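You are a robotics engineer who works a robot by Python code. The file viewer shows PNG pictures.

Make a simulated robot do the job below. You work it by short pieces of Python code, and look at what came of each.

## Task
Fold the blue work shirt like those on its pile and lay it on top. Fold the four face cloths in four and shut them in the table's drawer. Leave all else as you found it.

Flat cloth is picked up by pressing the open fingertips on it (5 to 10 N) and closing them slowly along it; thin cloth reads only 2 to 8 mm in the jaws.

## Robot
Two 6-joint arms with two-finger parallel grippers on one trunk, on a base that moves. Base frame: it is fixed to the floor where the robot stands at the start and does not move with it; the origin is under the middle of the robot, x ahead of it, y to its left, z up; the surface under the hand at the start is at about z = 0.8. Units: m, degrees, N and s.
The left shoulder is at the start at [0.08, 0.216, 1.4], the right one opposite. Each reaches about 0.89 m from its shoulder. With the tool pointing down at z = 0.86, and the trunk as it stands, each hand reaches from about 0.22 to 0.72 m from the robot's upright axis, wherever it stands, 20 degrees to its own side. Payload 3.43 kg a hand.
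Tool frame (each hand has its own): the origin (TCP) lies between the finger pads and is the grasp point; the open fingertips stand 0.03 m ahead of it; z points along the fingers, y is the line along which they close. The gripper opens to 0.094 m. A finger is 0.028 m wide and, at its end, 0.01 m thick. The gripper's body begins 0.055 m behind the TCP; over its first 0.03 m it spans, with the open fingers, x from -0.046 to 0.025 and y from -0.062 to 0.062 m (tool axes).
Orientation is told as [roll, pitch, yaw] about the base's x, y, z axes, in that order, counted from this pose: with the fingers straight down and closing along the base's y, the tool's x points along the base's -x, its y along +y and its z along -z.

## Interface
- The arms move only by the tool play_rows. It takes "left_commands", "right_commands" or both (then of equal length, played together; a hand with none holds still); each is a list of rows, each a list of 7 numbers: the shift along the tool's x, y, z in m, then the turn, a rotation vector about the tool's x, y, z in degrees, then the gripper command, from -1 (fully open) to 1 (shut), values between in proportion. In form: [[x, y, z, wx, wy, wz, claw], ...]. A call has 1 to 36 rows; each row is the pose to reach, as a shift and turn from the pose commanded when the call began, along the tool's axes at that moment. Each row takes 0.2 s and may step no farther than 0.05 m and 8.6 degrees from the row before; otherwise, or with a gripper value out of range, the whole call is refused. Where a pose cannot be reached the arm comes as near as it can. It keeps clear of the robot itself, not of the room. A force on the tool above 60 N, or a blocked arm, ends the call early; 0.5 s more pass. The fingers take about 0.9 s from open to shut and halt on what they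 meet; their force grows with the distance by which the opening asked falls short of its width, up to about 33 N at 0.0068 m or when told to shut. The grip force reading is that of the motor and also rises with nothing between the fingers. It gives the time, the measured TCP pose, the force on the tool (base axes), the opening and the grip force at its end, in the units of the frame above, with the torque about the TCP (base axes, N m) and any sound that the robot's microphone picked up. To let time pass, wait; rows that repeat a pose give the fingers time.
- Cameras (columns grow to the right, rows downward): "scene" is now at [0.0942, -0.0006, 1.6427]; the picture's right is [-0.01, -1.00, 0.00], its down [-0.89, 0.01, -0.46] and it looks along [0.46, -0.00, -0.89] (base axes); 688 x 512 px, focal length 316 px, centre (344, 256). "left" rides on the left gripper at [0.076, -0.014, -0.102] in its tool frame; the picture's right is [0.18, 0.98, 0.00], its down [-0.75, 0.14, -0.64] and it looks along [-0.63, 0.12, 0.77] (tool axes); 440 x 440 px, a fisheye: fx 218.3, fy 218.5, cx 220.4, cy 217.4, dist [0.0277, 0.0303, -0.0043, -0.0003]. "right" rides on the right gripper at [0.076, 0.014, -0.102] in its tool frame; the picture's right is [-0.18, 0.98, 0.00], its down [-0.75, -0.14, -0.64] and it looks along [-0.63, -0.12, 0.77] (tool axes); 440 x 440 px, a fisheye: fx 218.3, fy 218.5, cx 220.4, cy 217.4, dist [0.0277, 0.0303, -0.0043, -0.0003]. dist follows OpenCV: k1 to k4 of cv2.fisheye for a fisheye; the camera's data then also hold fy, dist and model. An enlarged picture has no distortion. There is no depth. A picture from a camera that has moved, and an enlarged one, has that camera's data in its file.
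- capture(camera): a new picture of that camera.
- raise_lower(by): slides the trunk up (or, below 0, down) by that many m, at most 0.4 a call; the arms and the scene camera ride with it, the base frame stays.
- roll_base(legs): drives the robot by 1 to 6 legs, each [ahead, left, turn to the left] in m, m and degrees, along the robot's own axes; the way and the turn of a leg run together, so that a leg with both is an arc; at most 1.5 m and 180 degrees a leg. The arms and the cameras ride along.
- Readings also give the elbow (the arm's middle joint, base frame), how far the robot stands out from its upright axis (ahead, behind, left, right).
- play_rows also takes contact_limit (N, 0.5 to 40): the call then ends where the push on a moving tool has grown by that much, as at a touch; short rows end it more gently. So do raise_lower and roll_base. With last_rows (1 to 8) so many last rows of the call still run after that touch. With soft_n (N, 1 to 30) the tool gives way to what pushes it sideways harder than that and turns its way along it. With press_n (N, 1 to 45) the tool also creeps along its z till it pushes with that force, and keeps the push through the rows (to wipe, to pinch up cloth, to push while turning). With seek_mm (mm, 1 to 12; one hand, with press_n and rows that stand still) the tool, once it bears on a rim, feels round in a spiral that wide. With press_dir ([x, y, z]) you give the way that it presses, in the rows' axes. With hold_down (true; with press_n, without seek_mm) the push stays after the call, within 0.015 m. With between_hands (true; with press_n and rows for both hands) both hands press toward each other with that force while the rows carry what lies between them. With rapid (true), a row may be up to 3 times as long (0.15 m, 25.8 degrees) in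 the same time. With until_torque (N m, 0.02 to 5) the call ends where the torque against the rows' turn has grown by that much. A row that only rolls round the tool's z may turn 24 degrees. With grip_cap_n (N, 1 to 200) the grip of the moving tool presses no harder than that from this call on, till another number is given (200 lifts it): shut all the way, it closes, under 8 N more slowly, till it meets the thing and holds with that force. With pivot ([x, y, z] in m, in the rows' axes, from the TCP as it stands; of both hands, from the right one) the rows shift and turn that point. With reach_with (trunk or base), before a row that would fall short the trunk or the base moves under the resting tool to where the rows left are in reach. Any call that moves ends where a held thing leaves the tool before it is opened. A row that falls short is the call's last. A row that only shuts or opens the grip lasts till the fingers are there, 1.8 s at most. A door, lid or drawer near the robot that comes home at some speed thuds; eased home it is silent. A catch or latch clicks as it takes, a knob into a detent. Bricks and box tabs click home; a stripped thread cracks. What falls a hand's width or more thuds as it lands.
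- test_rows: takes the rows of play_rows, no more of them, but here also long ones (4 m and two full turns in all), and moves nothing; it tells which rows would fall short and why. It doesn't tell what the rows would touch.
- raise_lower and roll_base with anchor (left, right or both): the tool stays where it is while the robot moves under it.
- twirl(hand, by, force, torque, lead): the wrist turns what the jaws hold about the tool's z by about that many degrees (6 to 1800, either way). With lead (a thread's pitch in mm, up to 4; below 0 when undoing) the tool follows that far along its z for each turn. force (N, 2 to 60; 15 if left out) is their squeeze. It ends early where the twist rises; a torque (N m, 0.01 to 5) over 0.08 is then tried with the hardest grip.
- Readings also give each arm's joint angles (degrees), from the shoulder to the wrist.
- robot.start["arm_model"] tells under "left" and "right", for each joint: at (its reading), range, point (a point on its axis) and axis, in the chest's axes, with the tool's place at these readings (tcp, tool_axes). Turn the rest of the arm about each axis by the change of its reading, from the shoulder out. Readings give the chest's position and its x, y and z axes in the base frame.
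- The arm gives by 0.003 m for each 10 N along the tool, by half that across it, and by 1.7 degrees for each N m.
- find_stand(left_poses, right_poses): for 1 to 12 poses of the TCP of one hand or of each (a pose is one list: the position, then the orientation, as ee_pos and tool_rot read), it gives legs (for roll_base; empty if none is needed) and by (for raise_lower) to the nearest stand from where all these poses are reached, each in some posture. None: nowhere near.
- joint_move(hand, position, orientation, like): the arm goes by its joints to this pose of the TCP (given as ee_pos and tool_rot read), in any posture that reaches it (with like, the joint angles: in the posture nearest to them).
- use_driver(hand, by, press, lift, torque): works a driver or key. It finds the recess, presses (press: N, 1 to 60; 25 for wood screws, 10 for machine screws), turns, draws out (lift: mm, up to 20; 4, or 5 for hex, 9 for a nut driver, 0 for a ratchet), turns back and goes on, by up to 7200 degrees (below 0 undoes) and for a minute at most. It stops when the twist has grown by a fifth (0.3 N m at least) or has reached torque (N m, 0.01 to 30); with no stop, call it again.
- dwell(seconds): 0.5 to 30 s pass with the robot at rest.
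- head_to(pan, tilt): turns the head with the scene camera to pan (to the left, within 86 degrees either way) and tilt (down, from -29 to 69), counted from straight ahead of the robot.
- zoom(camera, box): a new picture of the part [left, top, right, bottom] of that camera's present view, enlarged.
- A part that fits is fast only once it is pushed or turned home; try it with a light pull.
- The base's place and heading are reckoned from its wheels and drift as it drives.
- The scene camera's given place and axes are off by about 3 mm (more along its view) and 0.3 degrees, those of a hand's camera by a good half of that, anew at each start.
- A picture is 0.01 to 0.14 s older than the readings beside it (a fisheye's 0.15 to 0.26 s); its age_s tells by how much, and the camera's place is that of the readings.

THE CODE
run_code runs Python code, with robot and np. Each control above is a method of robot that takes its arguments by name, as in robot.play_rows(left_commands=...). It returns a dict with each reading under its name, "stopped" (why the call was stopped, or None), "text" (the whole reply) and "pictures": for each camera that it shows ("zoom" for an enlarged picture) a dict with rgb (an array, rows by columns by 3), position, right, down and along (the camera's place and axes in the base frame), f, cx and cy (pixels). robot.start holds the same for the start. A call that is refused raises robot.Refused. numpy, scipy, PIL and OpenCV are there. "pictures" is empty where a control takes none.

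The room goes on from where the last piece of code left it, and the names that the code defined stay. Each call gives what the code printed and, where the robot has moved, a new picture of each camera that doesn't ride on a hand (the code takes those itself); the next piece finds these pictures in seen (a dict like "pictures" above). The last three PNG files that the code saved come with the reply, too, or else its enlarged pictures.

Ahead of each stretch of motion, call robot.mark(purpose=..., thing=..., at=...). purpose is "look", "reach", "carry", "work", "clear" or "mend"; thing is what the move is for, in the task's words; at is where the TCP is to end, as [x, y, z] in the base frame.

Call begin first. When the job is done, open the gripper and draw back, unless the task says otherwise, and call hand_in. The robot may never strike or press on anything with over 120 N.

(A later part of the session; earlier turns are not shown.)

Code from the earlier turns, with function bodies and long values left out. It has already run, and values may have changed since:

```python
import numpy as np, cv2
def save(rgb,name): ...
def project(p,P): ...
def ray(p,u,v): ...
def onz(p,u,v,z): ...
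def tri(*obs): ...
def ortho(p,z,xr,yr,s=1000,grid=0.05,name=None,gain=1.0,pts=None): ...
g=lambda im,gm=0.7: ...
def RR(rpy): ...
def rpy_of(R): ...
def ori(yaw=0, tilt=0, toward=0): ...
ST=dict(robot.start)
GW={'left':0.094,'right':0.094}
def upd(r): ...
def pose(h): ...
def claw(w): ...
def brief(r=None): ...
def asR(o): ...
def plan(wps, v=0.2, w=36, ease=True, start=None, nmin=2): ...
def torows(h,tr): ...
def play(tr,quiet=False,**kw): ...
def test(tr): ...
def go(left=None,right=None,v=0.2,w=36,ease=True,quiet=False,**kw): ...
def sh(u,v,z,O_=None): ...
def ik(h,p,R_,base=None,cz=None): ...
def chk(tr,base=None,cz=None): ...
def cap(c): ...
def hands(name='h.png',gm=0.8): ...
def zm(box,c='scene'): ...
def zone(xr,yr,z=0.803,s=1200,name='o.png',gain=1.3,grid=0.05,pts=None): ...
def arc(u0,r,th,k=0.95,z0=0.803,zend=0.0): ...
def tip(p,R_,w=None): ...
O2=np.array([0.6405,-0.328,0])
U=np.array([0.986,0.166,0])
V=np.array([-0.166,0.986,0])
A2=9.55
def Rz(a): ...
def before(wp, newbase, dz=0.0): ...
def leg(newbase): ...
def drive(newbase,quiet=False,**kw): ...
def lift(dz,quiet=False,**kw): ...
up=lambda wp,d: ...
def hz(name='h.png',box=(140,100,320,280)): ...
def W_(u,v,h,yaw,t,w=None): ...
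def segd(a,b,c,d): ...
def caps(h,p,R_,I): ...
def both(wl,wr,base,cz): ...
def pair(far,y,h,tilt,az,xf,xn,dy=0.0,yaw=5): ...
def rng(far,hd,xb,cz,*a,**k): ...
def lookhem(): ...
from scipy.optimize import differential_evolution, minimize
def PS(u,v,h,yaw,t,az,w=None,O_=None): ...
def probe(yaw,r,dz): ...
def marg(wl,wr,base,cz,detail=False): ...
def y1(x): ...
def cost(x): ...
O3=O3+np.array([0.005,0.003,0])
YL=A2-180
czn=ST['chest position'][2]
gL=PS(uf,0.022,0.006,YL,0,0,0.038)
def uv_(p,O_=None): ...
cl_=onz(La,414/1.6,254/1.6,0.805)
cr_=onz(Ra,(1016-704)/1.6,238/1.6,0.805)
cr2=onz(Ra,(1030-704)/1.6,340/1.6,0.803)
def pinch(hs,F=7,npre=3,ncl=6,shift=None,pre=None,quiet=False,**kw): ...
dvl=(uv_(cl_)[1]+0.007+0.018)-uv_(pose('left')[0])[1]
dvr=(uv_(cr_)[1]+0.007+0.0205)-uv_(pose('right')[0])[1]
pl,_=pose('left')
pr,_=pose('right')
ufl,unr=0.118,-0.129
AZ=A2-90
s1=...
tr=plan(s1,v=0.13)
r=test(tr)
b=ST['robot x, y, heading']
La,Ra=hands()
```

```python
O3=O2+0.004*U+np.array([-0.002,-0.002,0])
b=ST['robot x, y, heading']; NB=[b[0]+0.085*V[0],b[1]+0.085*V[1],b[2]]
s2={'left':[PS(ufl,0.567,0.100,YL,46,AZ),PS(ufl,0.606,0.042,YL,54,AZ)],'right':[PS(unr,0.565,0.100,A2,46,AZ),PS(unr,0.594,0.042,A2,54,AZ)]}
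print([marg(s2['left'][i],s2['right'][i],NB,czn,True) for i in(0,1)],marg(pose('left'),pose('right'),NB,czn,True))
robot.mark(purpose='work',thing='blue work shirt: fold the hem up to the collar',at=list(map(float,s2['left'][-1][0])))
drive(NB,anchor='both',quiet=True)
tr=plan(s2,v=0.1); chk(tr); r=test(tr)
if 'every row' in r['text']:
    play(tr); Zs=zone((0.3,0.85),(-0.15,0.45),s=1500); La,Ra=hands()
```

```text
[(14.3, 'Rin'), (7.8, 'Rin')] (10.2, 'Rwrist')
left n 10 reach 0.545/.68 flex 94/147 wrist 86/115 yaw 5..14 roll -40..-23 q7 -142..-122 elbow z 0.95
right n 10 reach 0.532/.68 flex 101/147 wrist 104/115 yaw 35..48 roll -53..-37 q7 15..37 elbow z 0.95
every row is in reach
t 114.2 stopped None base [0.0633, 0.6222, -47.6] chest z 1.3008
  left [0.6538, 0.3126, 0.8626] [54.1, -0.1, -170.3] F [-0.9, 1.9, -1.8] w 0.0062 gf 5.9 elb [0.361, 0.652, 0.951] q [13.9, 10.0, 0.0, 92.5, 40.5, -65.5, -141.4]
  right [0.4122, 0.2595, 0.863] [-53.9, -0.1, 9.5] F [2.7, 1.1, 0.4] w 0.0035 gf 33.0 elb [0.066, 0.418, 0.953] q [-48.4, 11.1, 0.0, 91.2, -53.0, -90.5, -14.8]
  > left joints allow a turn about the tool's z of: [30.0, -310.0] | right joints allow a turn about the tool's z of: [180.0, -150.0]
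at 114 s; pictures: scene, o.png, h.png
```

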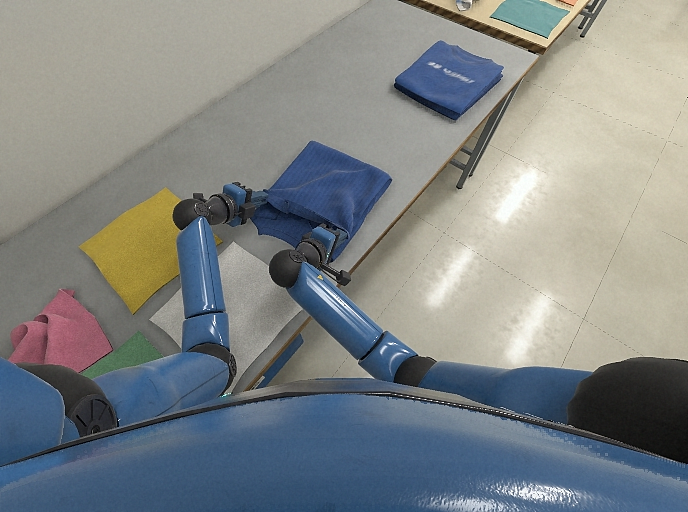

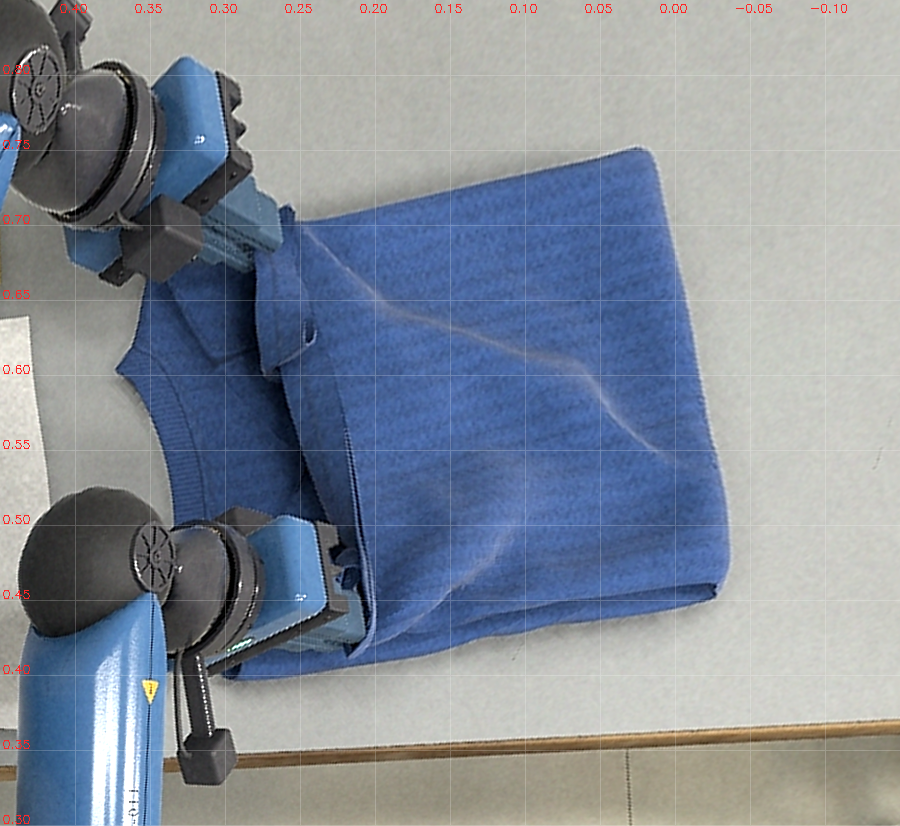

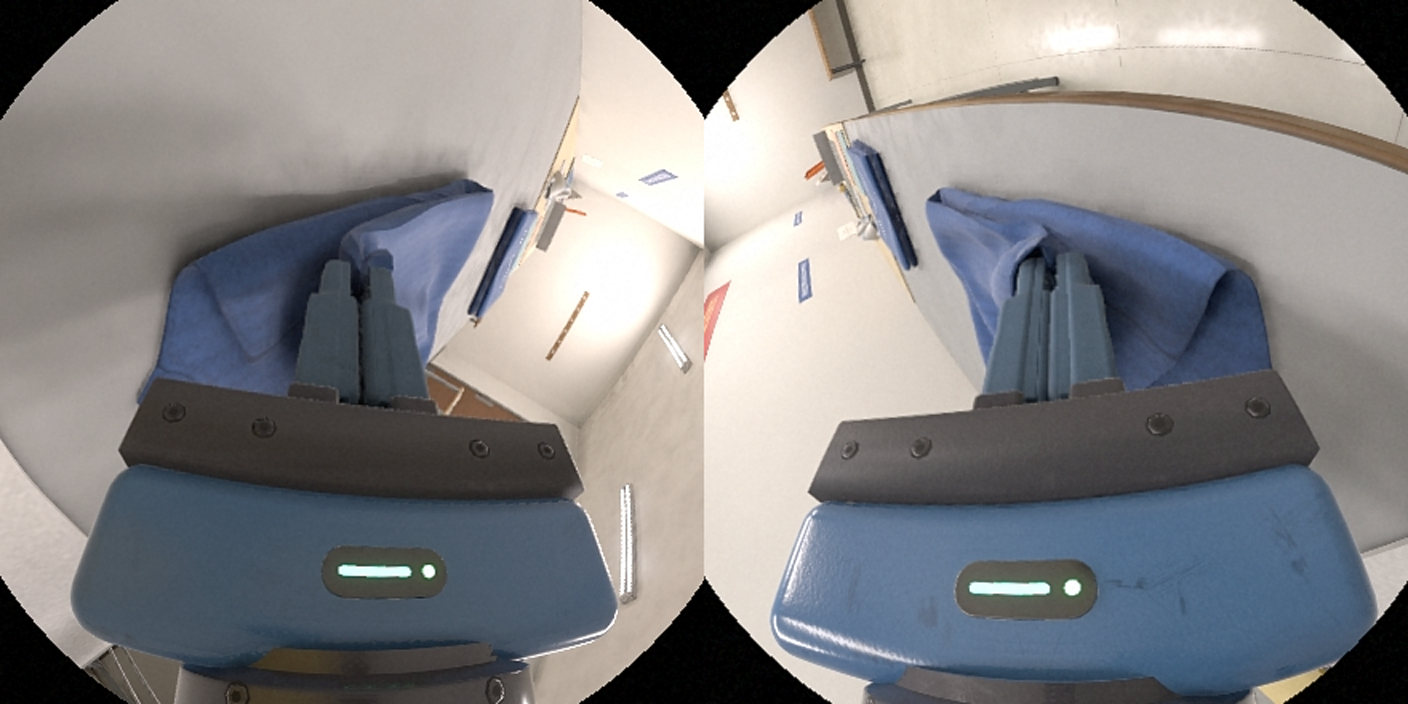

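```python
def release(wps,wret,v=0.07,vr=0.1,hold=2):
    tr=plan(wps,v=v)
    for h in tr: tr[h]+=[tr[h][-1]]*hold
    tb=plan(wret,v=vr,start={h:tr[h][-1] for h in tr})
    for h in tr: tr[h]+=tb[h]
    return tr
tr=release({'left':[PS(ufl,0.634,0.036,YL,60,AZ),PS(ufl,0.636,0.040,YL,60,AZ,0.024)],'right':[PS(unr,0.620,0.036,A2,59,AZ),PS(unr,0.622,0.040,A2,59,AZ,0.024)]},
 {'left':[PS(ufl,0.672,0.058,YL,54,AZ,0.03),PS(ufl,0.69,0.11,YL,42,AZ,0.04)],'right':[PS(unr,0.658,0.058,A2,50,AZ,0.03),PS(unr,0.675,0.11,A2,38,AZ,0.04)]})
chk(tr); r=test(tr)
if 'every row' in r['text']:
    robot.mark(purpose='clear',thing='blue work shirt: lay the hem down and let go',at=list(map(float,tr['left'][-1][0])))
    play(tr); Zs=zone((0.3,0.85),(-0.15,0.45),s=1500); La,Ra=hands()
```

```text
left n 15 reach 0.526/.68 flex 112/147 wrist 93/115 yaw 15..21 roll -49..-32 q7 -150..-132 elbow z 0.94
right n 15 reach 0.543/.68 flex 106/147 wrist 112/115 yaw 49..55 roll -59..-42 q7 9..24 elbow z 0.95
every row is in reach
t 117.9 stopped None base [0.0633, 0.6222, -47.6] chest z 1.3008
  left [0.6411, 0.3902, 0.9362] [42.1, 0.3, -170.5] F [-1.3, 0.8, -0.4] w 0.0398 gf 0.0 elb [0.363, 0.662, 0.95] q [19.3, 9.6, 0.0, 112.7, 32.0, -92.8, -132.2]
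  right [0.4008, 0.3333, 0.9365] [-38.2, 0.1, 9.5] F [0.3, 0.1, 0.3] w 0.0394 gf 0.0 elb [0.092, 0.429, 0.962] q [-53.3, 15.5, 0.0, 106.3, -41.9, -112.4, -23.6]
  > left joints allow a turn about the tool's z of: [40.0, -300.0] | right joints allow a turn about the tool's z of: [190.0, -140.0]
at 118 s; pictures: scene, o.png, h.png
```

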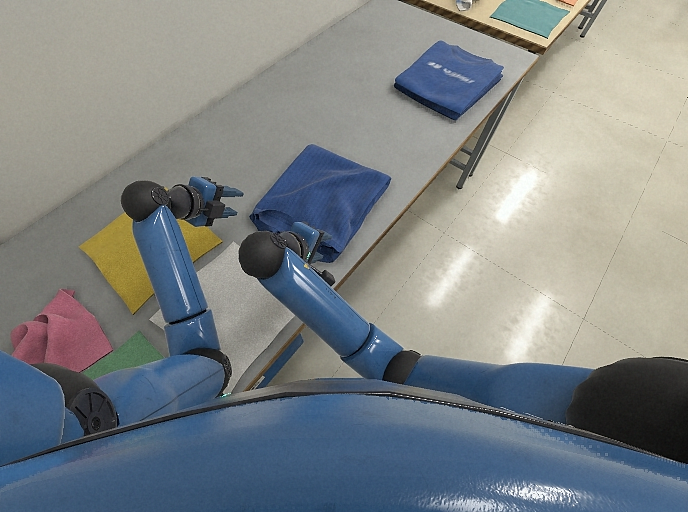

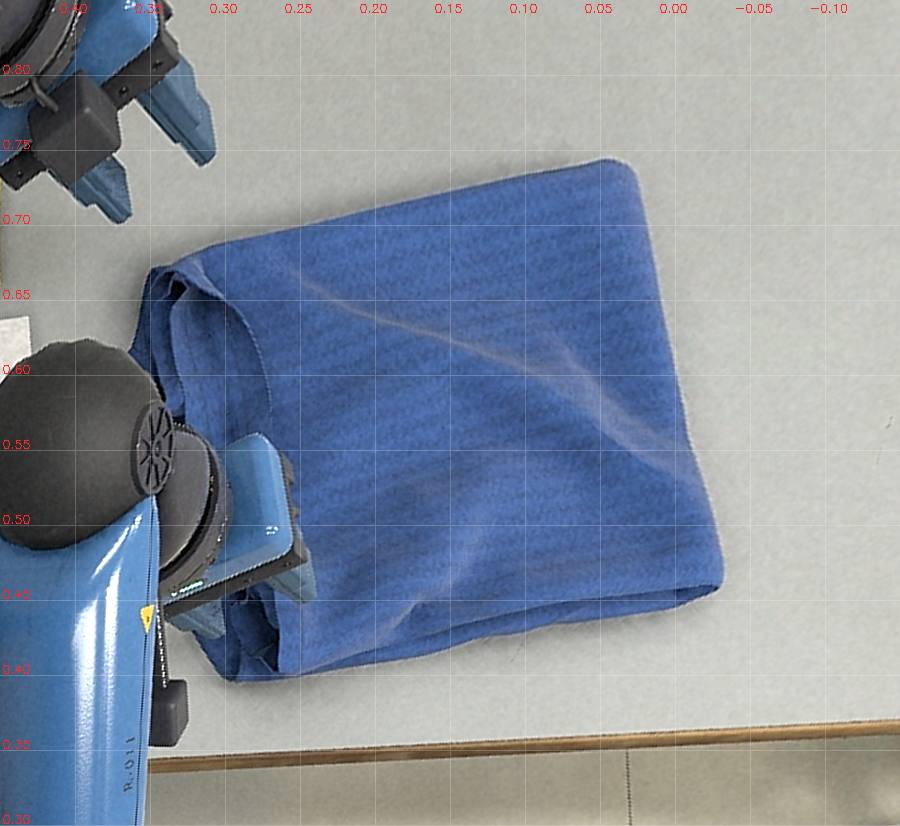

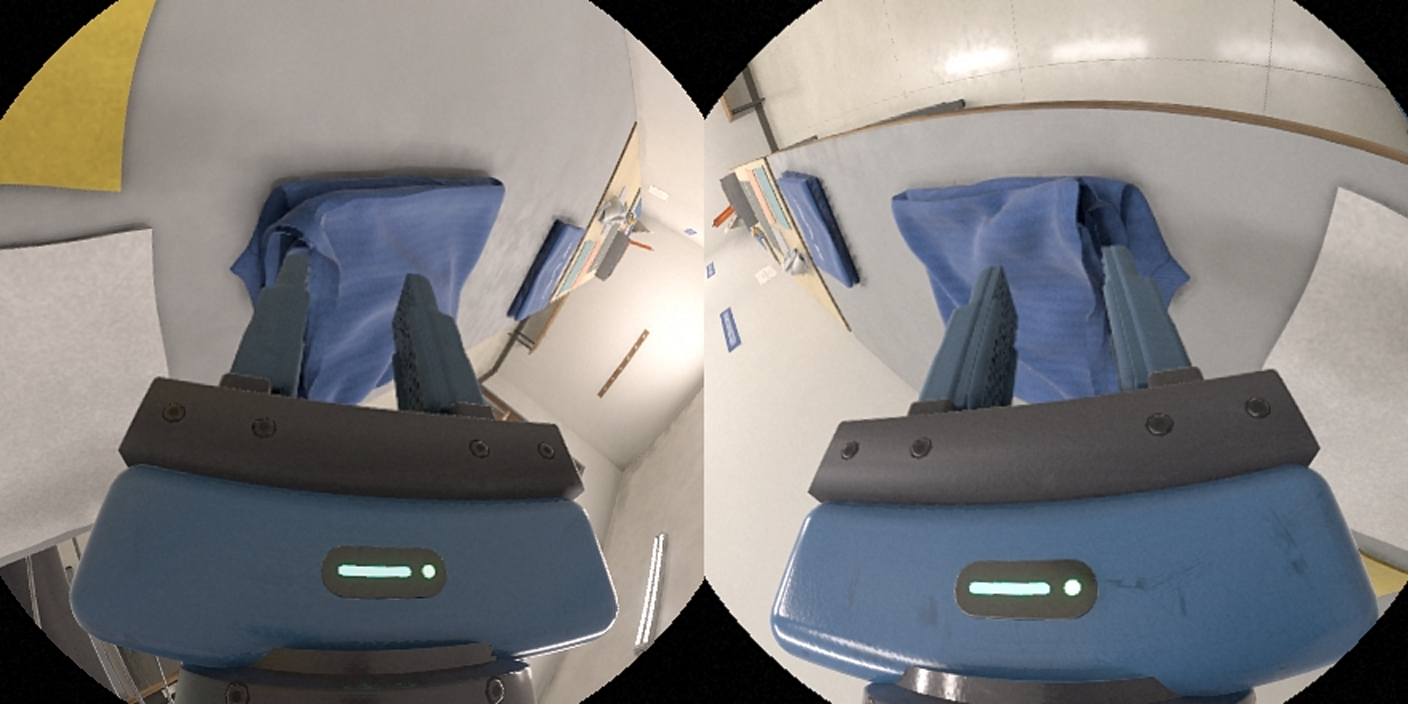

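```python
uf,un=0.112,-0.122
def gr2(x):
    xb,yb,hd,cz,t=x
    return PS(uf,0.345,0.012,YL,t,A2+90),PS(un,0.335,0.012,A2,t,A2+90),[xb,yb,hd],cz
for czm in(1.31,1.40,1.50):
    res=differential_evolution(lambda x:-min(marg(*gr2(x)),3)*10-x[4],[(0.05,0.15),(-0.3,0.5),(-65,10),(1.29,czm),(0,55)],seed=1,maxiter=50,popsize=8,polish=False)
    print('grasp',np.round(res.x,3),marg(*gr2(res.x),True))
AP=2.0; UP=Rz(AP)@[1,0,0]; VP=Rz(AP)@[0,1,0]; OP=np.array([0.592,-0.378,0])
def PP(u,v,z,yaw,t,az=AP-90,w=None): return tip(OP+u*UP+v*VP+[0,0,z],ori(yaw,t,az),w)
def dr(x):
    xb,yb,hd,cz,t0,t1,v0=x; z0=0.86-v0*1.0+0.03
    return [(PP(0.117,v,z,AP-180,t),PP(-0.117,v,z,AP,t),[xb,yb,hd],cz) for v,z,t in((v0,min(z0,1.2),t0),(v0/2,(z0+0.87)/2+0.01,(t0+t1)/2),(-0.01,0.87,t1))]
for czm in(1.40,1.509):
    res=differential_evolution(lambda x:-min(min(marg(*a) for a in dr(x)),3)*10+x[6]*100-0.1*x[5],[(0.05,0.16),(-0.4,0.2),(-65,0),(1.29,czm),(20,65),(45,60),(-0.37,-0.1)],seed=1,maxiter=60,popsize=8,polish=False)
    print('drape',np.round(res.x,3),[marg(*a,True) for a in dr(res.x)])
```

```text
grasp [ 0.11  -0.243  3.208  1.3   54.959] (4.1, 'arms')
grasp [ 0.121 -0.269 -4.496  1.351 55.   ] (4.3, 'arms')
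grasp [  0.099  -0.086 -39.728   1.406  54.984] (4.6, 'Rreach')
drape [  0.156  -0.092 -37.681   1.343  64.806  51.322  -0.369] [(3.3, 'Lreach'), (9.6, 'Rwrist'), (3.3, 'Rin')]
drape [  0.148  -0.103 -37.633   1.326  63.893  48.814  -0.367] [(5.8, 'Lreach'), (5.9, 'Rwrist'), (3.0, 'Rin')]
at 118 s; pictures: none, as the robot has not moved
```

```python
def PQ(xc,y,z,ang,t,az=None):
    Uq=Rz(ang)@[1,0,0]; c=np.array([xc,y,z]); az=ang-90 if az is None else az
    return tip(c+0.117*Uq,ori(ang-180,t,az)),tip(c-0.117*Uq,ori(ang,t,az))
def whole(x):
    xb,yb,hd,cz,tg,y1_,z1,y2_,t2,y3_,t3,t0,t1=x
    W=[(PS(uf,0.345,0.012,YL,tg,A2+90),PS(un,0.335,0.012,A2,tg,A2+90)),PQ(0.59,y1_,z1,7,0),PQ(0.592,y2_,1.05,5,t2),PQ(0.592,y3_,1.20,3,t3),
       (PP(0.117,-0.365,1.195,AP-180,t0),PP(-0.117,-0.365,1.195,AP,t0)),(PP(0.117,-0.18,1.055,AP-180,(t0+t1)/2),PP(-0.117,-0.18,1.055,AP,(t0+t1)/2)),(PP(0.117,-0.01,0.87,AP-180,t1),PP(-0.117,-0.01,0.87,AP,t1))]
    return W,[xb,yb,hd],cz
def cost(x):
    W,b,cz=whole(x); m=min(marg(a,c,b,cz) for a,c in W)
    return -min(m,4)*10-0.3*x[4]-0.2*x[12]-x[6]*50+0.05*x[10]+0.05*x[11]
res=differential_evolution(cost,[(0.08,0.16),(-0.25,0.05),(-60,-20),(1.3,1.5),(30,52),(-0.3,-0.02),(0.86,1.0),(-0.45,-0.1),(10,60),(-0.5,-0.25),(30,75),(30,70),(45,58)],seed=2,maxiter=90,popsize=6,polish=False)
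XW=res.x; print(np.round(XW,3)); W,bW,czW=whole(XW); print([marg(a,c,bW,czW,True) for a,c in W])
for a,c in W: test({'left':[before(a[:2]+(0.03,),bW,czW-ST['chest position'][2])],'right':[before(c[:2]+(0.03,),bW,czW-ST['chest position'][2])]})
```

```text
[  0.157  -0.089 -38.054   1.396  51.958  -0.223   0.877  -0.433  55.155
  -0.488  65.405  68.892  49.86 ]
[(3.4, 'Rin'), (5.0, 'Rwrist'), (3.7, 'Rwrist'), (4.4, 'Rwrist'), (3.5, 'Lreach'), (16.8, 'Rwrist'), (3.9, 'Rin')]
right hand would fall short: row 1 (row 1: joint 5 at its end (1 is at the shoulder); short by 0.304 m and 80.0 degrees; another posture of the arm reaches the last pose; with reach_with the robot looks for a place from which the rows are in reach)
every row is in reach
every row is in reach
every row is in reach
every row is in reach
every row is in reach
every row is in reach
at 118 s; pictures: scene
```

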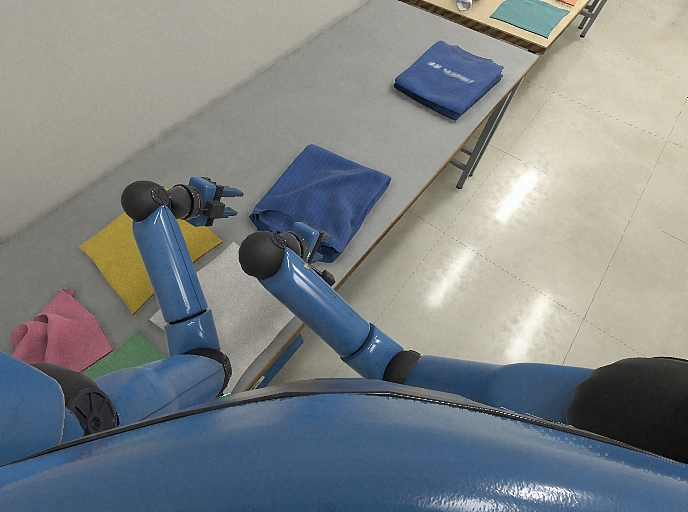

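```python
def whole(x,cz=1.301):
    xb,yb,hd,xg,yg,y2_,t2,y3_,t3,t0,t1,t4=x
    bg=[xg,yg,hd]; bd=[xb,yb,hd]; dy=yg-yb
    W=[(PS(uf,0.35,0.004,YL,9,A2+90),PS(un,0.34,0.004,A2,9,A2+90),bg),PQ(0.59,y2_,0.95,7,t2)+(bg,),PQ(0.592+xg-xb,y3_,1.09,4,t3)+(bg,),
       (PP(0.117,-0.365,1.195,AP-180,t0),PP(-0.117,-0.365,1.195,AP,t0),bd),(PP(0.117,-0.18,1.055,AP-180,t4),PP(-0.117,-0.18,1.055,AP,t4),bd),(PP(0.117,-0.01,0.87,AP-180,t1),PP(-0.117,-0.01,0.87,AP,t1),bd)]
    return W,cz
def cost(x):
    W,cz=whole(x); m=min(marg(a,c,b,cz) for a,c,b in W)
    return -min(m,4)*10-0.2*x[10]+0.05*(x[6]+x[8]+x[9]+x[11])-10*(x[5]+x[7])
res=differential_evolution(cost,[(0.1,0.16),(-0.25,0.05),(-60,-25),(0.08,0.15),(0.15,0.45),(-0.25,0),(10,60),(-0.4,-0.1),(30,75),(30,75),(45,58),(30,70)],seed=2,maxiter=100,popsize=6,polish=False)
XW=res.x; print(np.round(XW,3)); W,czW=whole(XW); print([marg(a,c,b,czW,True) for a,c,b in W])
```

```text
[ 1.5900e-01  1.6000e-02 -5.8220e+01  8.4000e-02  4.1000e-01 -2.8000e-02
  1.7274e+01 -1.0500e-01  4.9769e+01  7.1582e+01  4.9064e+01  3.7192e+01]
[(8.6, 'Lreach'), (4.3, 'Rwrist'), (7.9, 'Rwrist'), (4.9, 'Lreach'), (6.2, 'Rwrist'), (4.0, 'Rin')]
at 118 s; pictures: none, as the robot has not moved
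```

```python
res=differential_evolution(cost,[(0.1,0.155),(-0.25,0.05),(-50,-47),(0.08,0.15),(0.15,0.45),(-0.25,0),(10,60),(-0.4,-0.1),(30,75),(30,75),(45,58),(30,70)],seed=2,maxiter=100,popsize=6,polish=False)
XW=res.x; print(np.round(XW,3)); W,czW=whole(XW); print([marg(a,c,b,czW,True) for a,c,b in W])
for a,c,b in W: test({'left':[before(a[:2]+(0.03,),b)],'right':[before(c[:2]+(0.03,),b)]})
```

```text
[ 1.5400e-01 -2.2000e-02 -4.9595e+01  1.3000e-01  4.1300e-01 -3.7000e-02
  3.2083e+01 -1.0100e-01  5.0724e+01  7.3147e+01  5.2103e+01  4.3927e+01]
[(5.5, 'Rwrist'), (5.1, 'Rwrist'), (5.9, 'Rwrist'), (4.1, 'Lreach'), (4.8, 'Rwrist'), (4.3, 'Rin')]
every row is in reach
every row is in reach
every row is in reach
every row is in reach
every row is in reach
every row is in reach
at 118 s; pictures: scene
```

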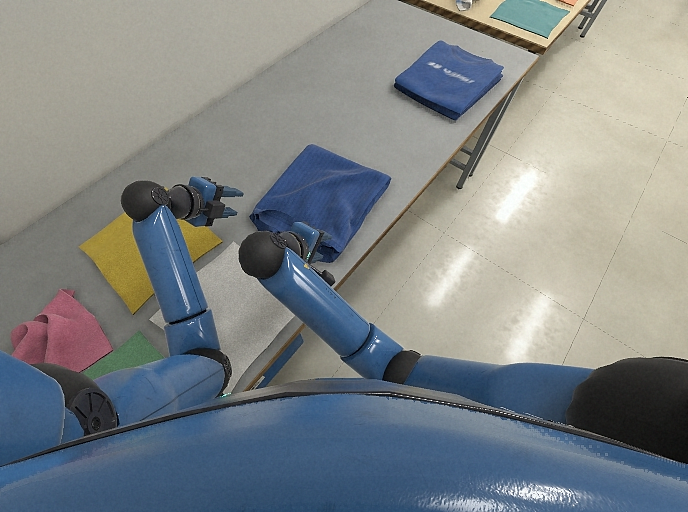

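```python
BG=[0.125,0.405,-49.6]; BD=[0.154,-0.022,-49.6]; AZ2=A2+90
robot.mark(purpose='reach',thing='folded blue work shirt: its cross fold',at=list(map(float,PS(uf,0.36,0.004,YL,9,AZ2)[0])))
drive(BG,quiet=True)
tr=plan({'left':[PS(uf,0.385,0.085,YL,14,AZ,0.05),PS(uf,0.360,0.045,YL,6,AZ2,0.05)],'right':[PS(un,0.37,0.085,A2,14,AZ,0.05),PS(un,0.345,0.045,A2,3,AZ2,0.05)]},v=0.15)
chk(tr); r=test(tr)
if 'every row' in r['text']:
    play(tr); La,Ra=hands()
    a=ortho(La,0.812,(0.62,0.80),(-0.08,0.12),s=3000,gain=1.5,grid=0.02); b=ortho(Ra,0.812,(0.40,0.58),(-0.12,0.08),s=3000,gain=1.5,grid=0.02); save(np.hstack([a[:540,:600],b[:540,:600]]),'a.png')
```

```text
left n 9 reach 0.623/.68 flex 112/147 wrist 109/115 yaw -3..18 roll -30..3 q7 -131..-119 elbow z 0.95
right n 9 reach 0.552/.68 flex 107/147 wrist 116/115 yaw 23..52 roll -40..3 q7 25..35 elbow z 0.96
every row is in reach
t 123.0 stopped None base [0.1261, 0.4042, -49.8] chest z 1.3009
  left [0.6935, 0.0416, 0.8786] [-6.1, 0.1, -170.3] F [-0.2, 0.8, -0.2] w 0.0499 gf 0.0 elb [0.502, 0.272, 1.051] q [-2.5, 40.9, 0.0, 61.4, -3.1, -107.6, -118.8]
  right [0.4647, -0.0105, 0.8783] [3.0, 0.1, 9.6] F [-0.5, 1.0, -0.4] w 0.0503 gf 0.1 elb [0.191, 0.115, 0.997] q [-23.6, 27.6, 0.0, 84.8, 2.6, -114.2, -34.8]
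  > left joints allow a turn about the tool's z of: [50.0, -290.0] | right joints allow a turn about the tool's z of: [200.0, -130.0]
at 123 s; pictures: scene, h.png, a.png
```

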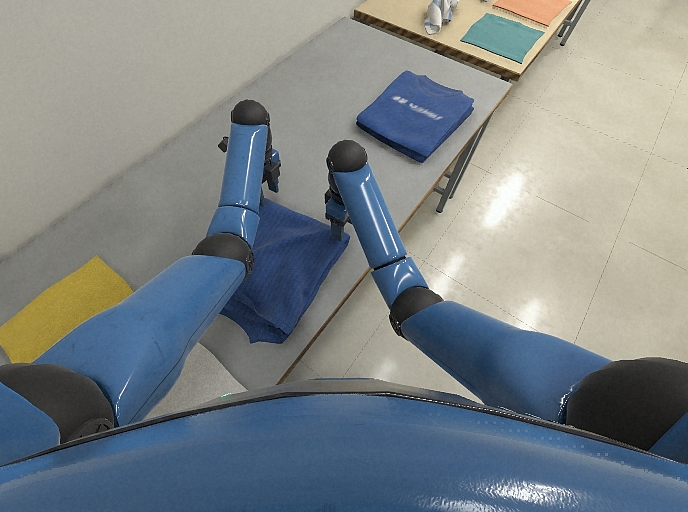

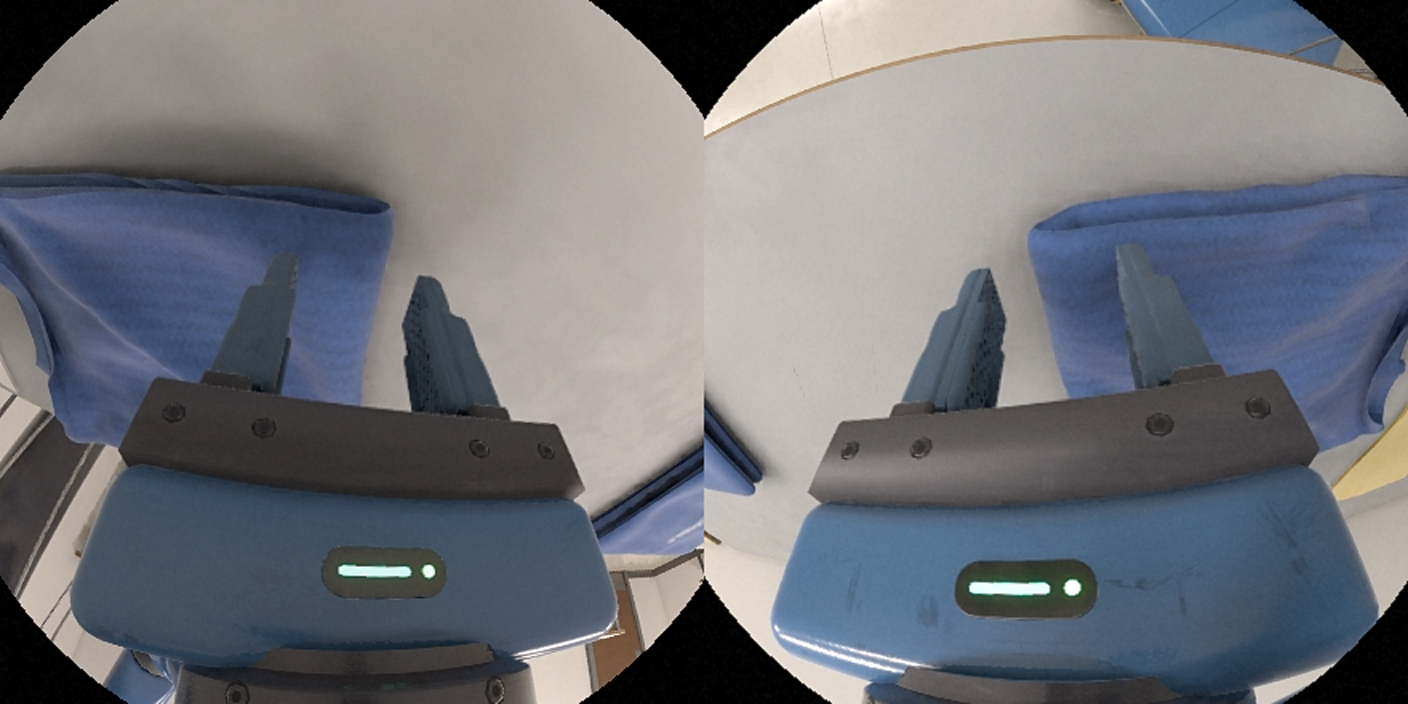

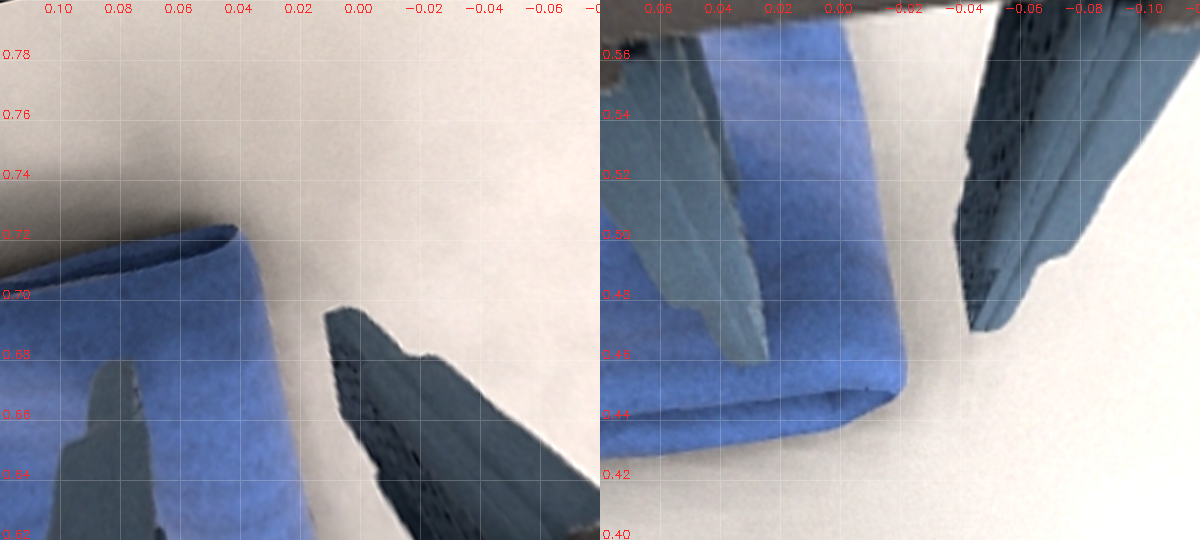

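```python
gL=PS(0.112,0.366,0.008,YL,7,AZ2,0.047); gR=PS(-0.117,0.354,0.008,A2,7,AZ2,0.047)
tr=plan({'left':[gL],'right':[gR]},v=0.06); chk(tr); r=test(tr)
if 'every row' in r['text']:
    robot.mark(purpose='reach',thing='folded blue work shirt: pinch its cross fold',at=list(map(float,gL[0])))
    play(tr); a0=zm((140,100,320,280),'left'); b0_=zm((130,100,310,280),'right')
    pinch(['left','right'],F=8,shift={'left':0.015*V,'right':0.015*V},npre=4,ncl=7)
    a1=zm((140,100,320,280),'left'); b1_=zm((130,100,310,280),'right')
    save(g(np.vstack([np.hstack([a0['rgb'],b0_['rgb']]),np.hstack([a1['rgb'],b1_['rgb']])]),0.7),'h.png')
```

```text
left n 6 reach 0.636/.68 flex 61/147 wrist 107/115 yaw -3..-3 roll 3..3 q7 -119..-119 elbow z 1.05
right n 6 reach 0.576/.68 flex 85/147 wrist 114/115 yaw 23..23 roll 3..6 q7 35..35 elbow z 1.00
every row is in reach
t 124.7 stopped None base [0.1261, 0.4042, -49.8] chest z 1.3008
  left [0.6926, 0.0461, 0.8402] [-7.1, -0.1, -170.7] F [-0.9, 0.0, 1.0] w 0.0468 gf 0.0 elb [0.501, 0.274, 1.049] q [-2.4, 40.3, 0.0, 55.5, -3.4, -102.1, -119.0]
  right [0.4691, -0.0034, 0.8405] [7.0, 0.0, 9.6] F [-0.4, 0.1, 1.2] w 0.0476 gf 0.0 elb [0.19, 0.114, 0.997] q [-23.2, 27.6, 0.0, 77.5, 6.0, -109.2, -34.4]
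  > left joints allow a turn about the tool's z of: [50.0, -290.0] | right joints allow a turn about the tool's z of: [200.0, -130.0]
t 128.0 stopped None base [0.1261, 0.4042, -49.8] chest z 1.3009
  left [0.69, 0.0609, 0.8391] [-6.3, 0.0, -170.5] F [-1.0, -1.3, 9.0] w 0.009 gf 32.6 elb [0.495, 0.288, 1.035] q [-1.6, 37.2, 0.0, 60.7, -3.1, -103.6, -119.7]
  right [0.4669, 0.0117, 0.8391] [6.7, -0.4, 9.6] F [2.2, -0.7, 9.0] w 0.007 gf 26.8 elb [0.185, 0.122, 0.992] q [-24.6, 26.1, 0.0, 79.6, 6.1, -109.2, -33.0]
  > left joints allow a turn about the tool's z of: [50.0, -290.0] | right joints allow a turn about the tool's z of: [200.0, -140.0]
at 128 s; pictures: scene, h.png
```

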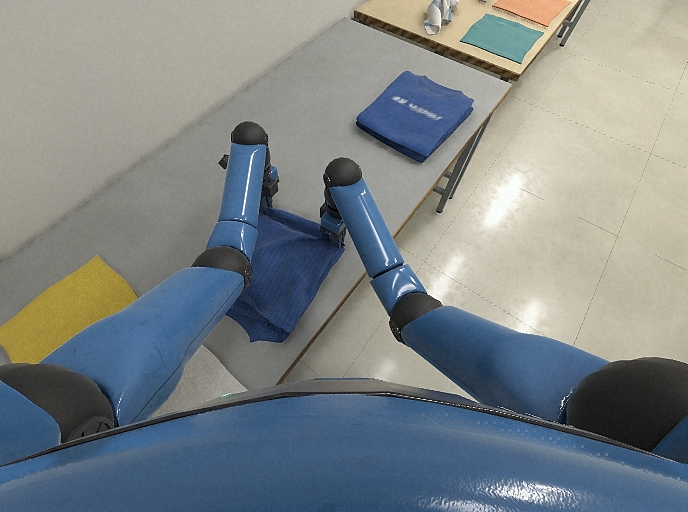

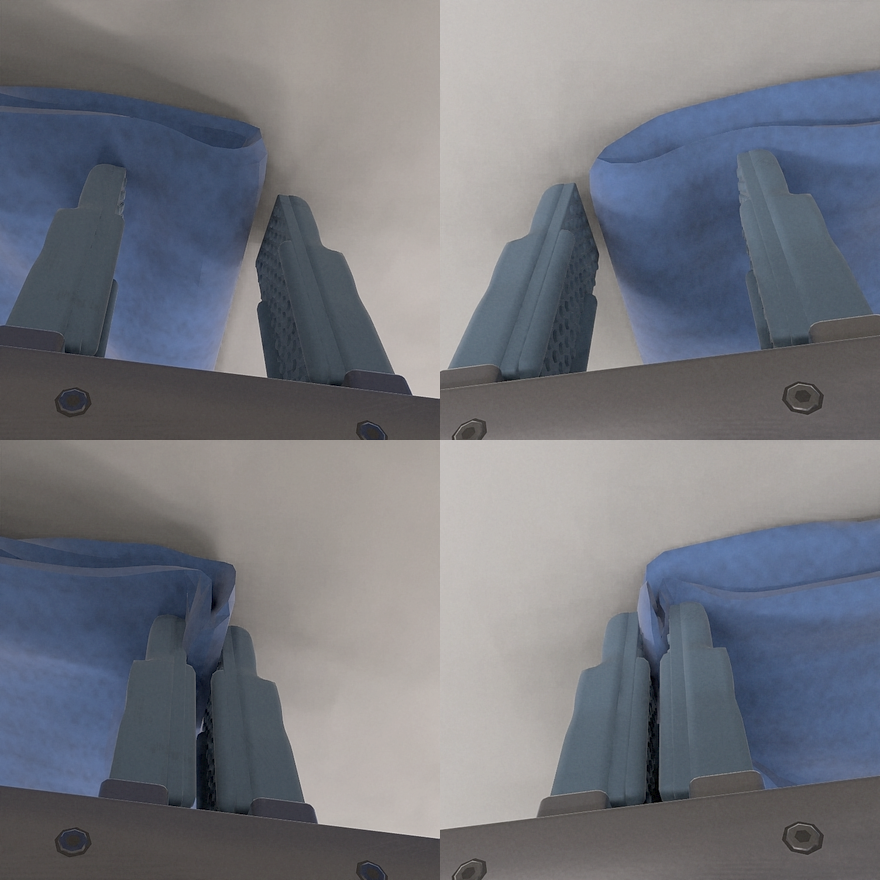

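```python
HS=0.1145
def PQ(xc,y,z,ang,t,az=None,hs=HS):
    Uq=Rz(ang)@[1,0,0]; c=np.array([xc,y,z]); az=ang-90 if az is None else az
    return tip(c+hs*Uq,ori(ang-180,t,az)),tip(c-hs*Uq,ori(ang,t,az))
D0=(PP(HS,-0.35,1.182,AP-180,70),PP(-HS,-0.35,1.182,AP,70))
Wl=[PQ(0.578,0.036,0.85,9.5,4),PQ(0.585,-0.025,0.95,7,32),PQ(0.578,-0.11,1.08,4,51),(before(D0[0],BD),before(D0[1],BD))]
tr=plan({'left':[w_[0] for w_ in Wl],'right':[w_[1] for w_ in Wl]},v=[0.08,0.14,0.15,0.14],w=32); chk(tr); r=test(tr)
if 'every row' in r['text']:
    robot.mark(purpose='carry',thing='folded blue work shirt: to the pile',at=list(map(float,PP(HS,-0.03,0.87,AP-180,52)[0])))
    play(tr); La,Ra=hands()
    c=zm([250,20,520,300]); save(g(c['rgb'],0.7),'a.png')
```

```text
left n 22 reach 0.657/.68 flex 94/147 wrist 106/115 yaw -9..2 roll -37..3 q7 -127..-116 elbow z 1.01
right n 22 reach 0.564/.68 flex 107/147 wrist 114/115 yaw 16..35 roll -52..5 q7 32..55 elbow z 0.98
every row is in reach
t 133.5 stopped None base [0.1261, 0.4042, -49.8] chest z 1.3009
  left [0.688, -0.2735, 1.1831] [69.4, 0.0, -178.1] F [-1.0, 1.6, -2.2] w 0.0074 gf 29.2 elb [0.519, 0.186, 1.187] q [-9.0, 66.0, 0.0, 43.1, 37.5, -48.9, -127.9]
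  right [0.4599, -0.279, 1.1873] [-69.9, 0.3, 1.6] F [2.3, 0.7, -0.1] w 0.0066 gf 24.6 elb [0.242, 0.052, 1.064] q [-16.7, 43.5, 0.0, 90.7, -51.3, -81.7, -53.7]
  > left joints allow a turn about the tool's z of: [40.0, -300.0] | right joints allow a turn about the tool's z of: [220.0, -110.0]
at 134 s; pictures: scene, h.png, a.png
```

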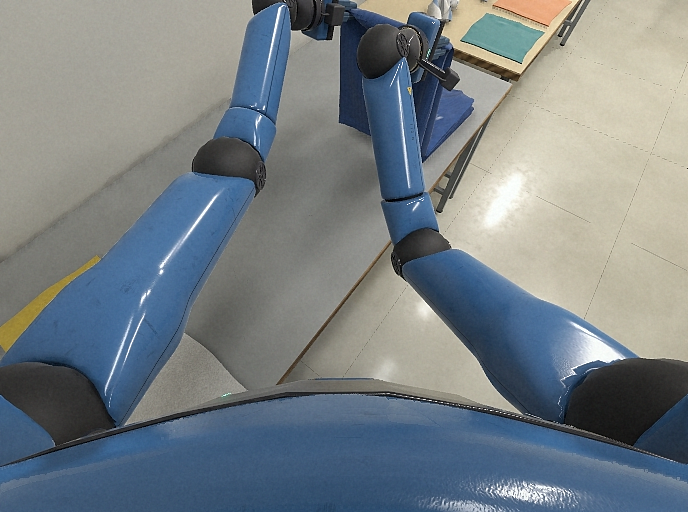

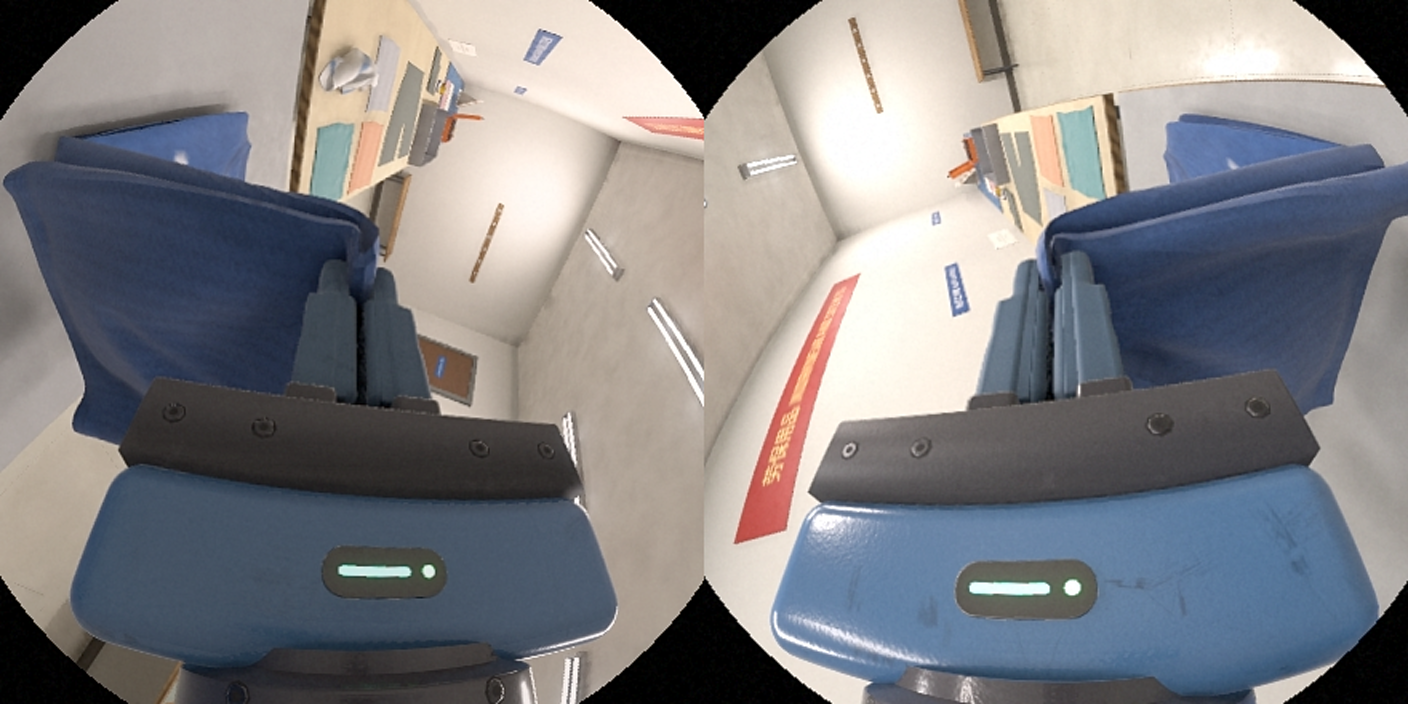

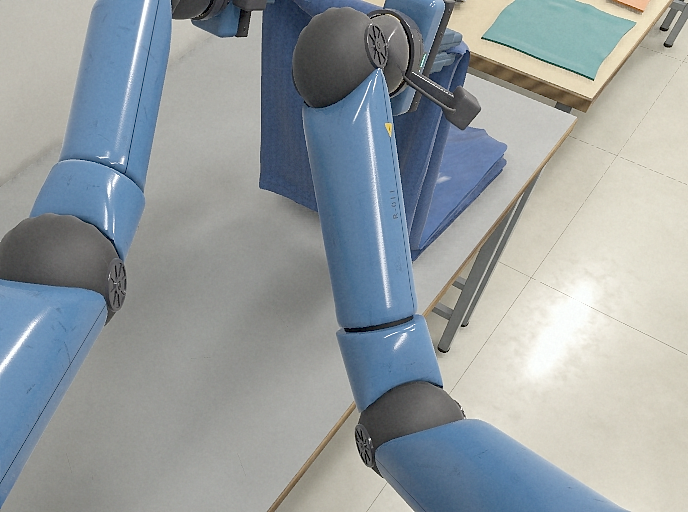

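```python
print('far hem',tri((c,260,187),(La,5/1.6,178/1.6)))
print('near hem',tri((La,76/1.6,428/1.6),(Ra,(1407-704)/1.6,178/1.6)))
print('far shoulder',onz(La,57/1.6,140/1.6,0.89),'near sh',onz(Ra,(1372-704)/1.6,147/1.6,0.89))
a=zm([0,50,170,300],'left'); b=zm([280,50,440,300],'right'); save(cv2.resize(g(np.hstack([a['rgb'],b['rgb']]),0.6),None,fx=1.5,fy=1.5),'h.png')
```

```text
far hem (array([ 0.70629371, -0.28039583,  0.88171219]), [array([ 2.1, -1.3]), array([-2.9, -0.8])])
near hem (array([ 0.43915615, -0.27266535,  0.90376281]), [array([ 5.4, -2.7]), array([9.1, 3.2])])
far shoulder [ 0.72570427 -0.33106496  0.89      ] near sh [ 0.42704798 -0.32436176  0.89      ]
at 136 s; pictures: h.png
```

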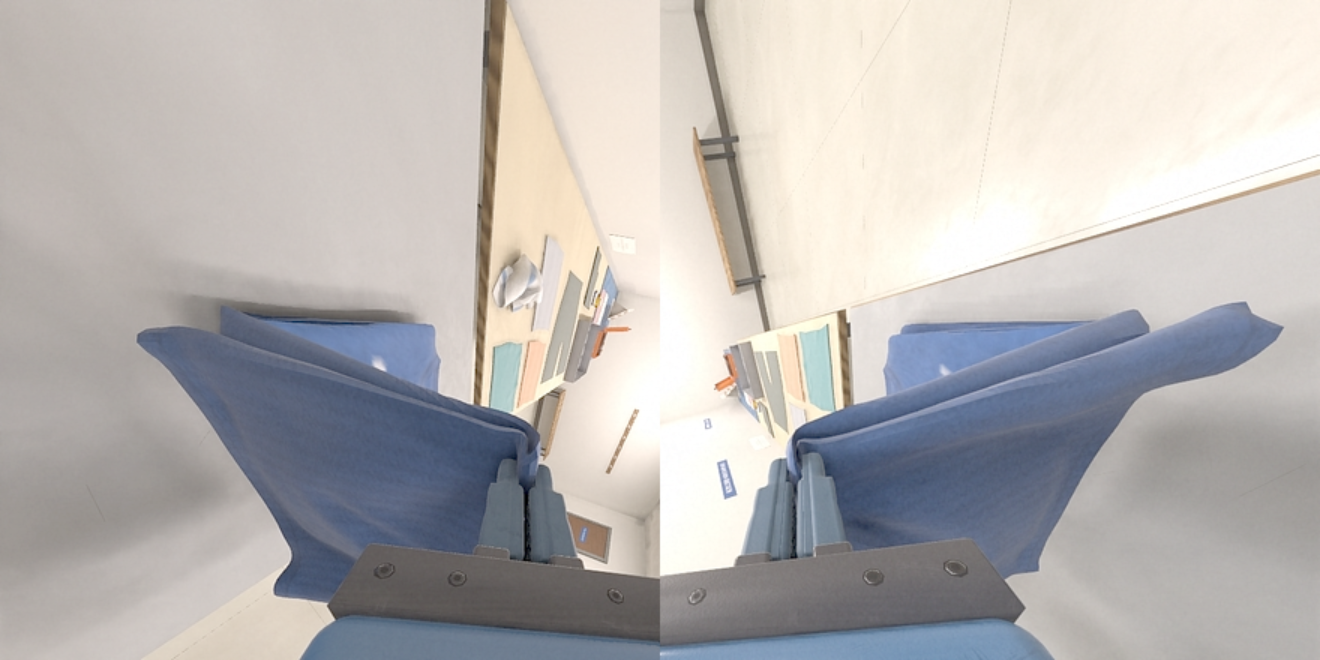

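```python
print('near tip',tri((a,277/1.5,590/1.5),(b,(1283-660)/1.5,327/1.5)))
print('near corner',tri((a,290/1.5,550/1.5),(b,(1143-660)/1.5,393/1.5)))
print('far corner',tri((a,137/1.5,335/1.5),(b,(1038-660)/1.5,572/1.5)))
for yb in(-0.05,-0.065,-0.08):
    BD=[0.154,yb,-49.6]
    print(yb,[marg(PP(HS,v,z,AP-180,t),PP(-HS,v,z,AP,t),BD,1.301,True) for v,z,t in((-0.35+yb+0.022,1.182,70),(-0.33,1.13,62),(-0.25,1.085,52),(-0.15,1.0,48),(-0.03,0.875,48))])
```

```text
near tip (array([ 0.43736367, -0.25686789,  0.89371653]), [array([-3.2,  1.7]), array([-11.1,   0.8])])
near corner (array([ 0.4794954 , -0.29221803,  0.88898551]), [array([-2.2,  0.9]), array([-4.6, -0.1])])
far corner (array([ 0.7050753 , -0.2778946 ,  0.87992083]), [array([-5.7, -0.3]), array([-2.2, -0.9])])
-0.05 [(8.2, 'Lreach'), (19.4, 'Lreach'), (12.3, 'Rwrist'), (8.9, 'Rwrist'), (4.7, 'Rin')]
-0.065 [(8.1, 'Lreach'), (23.2, 'Rwrist'), (11.0, 'Rwrist'), (7.6, 'Rwrist'), (2.7, 'Rin')]
-0.08 [(8.0, 'Lreach'), (21.8, 'Rwrist'), (9.8, 'Rwrist'), (6.4, 'Rwrist'), (0.7, 'Rin')]
at 136 s; pictures: none, as the robot has not moved
```

```python
BD=[0.154,-0.068,-49.6]
robot.mark(purpose='carry',thing='folded blue work shirt: to the pile',at=list(map(float,PP(HS,-0.396,1.182,AP-180,70)[0])))
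drive(BD)
Zs=zone((0.38,0.82),(-0.80,-0.28),z=0.83,s=1700); La,Ra=hands()
a=ortho(La,0.83,(0.38,0.82),(-0.80,-0.28),s=1400,gain=1.4); b=ortho(Ra,0.83,(0.38,0.82),(-0.80,-0.28),s=1400,gain=1.4); save(np.hstack([a,b]),'a.png')
```

```text
t 140.3 stopped None base [0.1487, -0.0641, -49.8] chest z 1.3009
  left [0.7108, -0.7367, 1.1835] [69.4, 0.0, -178.2] F [-0.7, 1.9, -1.6] w 0.0074 gf 28.5 elb [0.543, -0.278, 1.187] q [-9.0, 66.0, 0.0, 43.1, 37.5, -48.9, -127.9]
  right [0.4824, -0.7424, 1.1875] [-69.9, 0.3, 1.6] F [1.8, 0.3, -0.9] w 0.0066 gf 25.0 elb [0.265, -0.411, 1.063] q [-16.6, 43.4, 0.0, 90.7, -51.3, -81.7, -53.7]
at 141 s; pictures: scene, o.png, h.png, a.png
```

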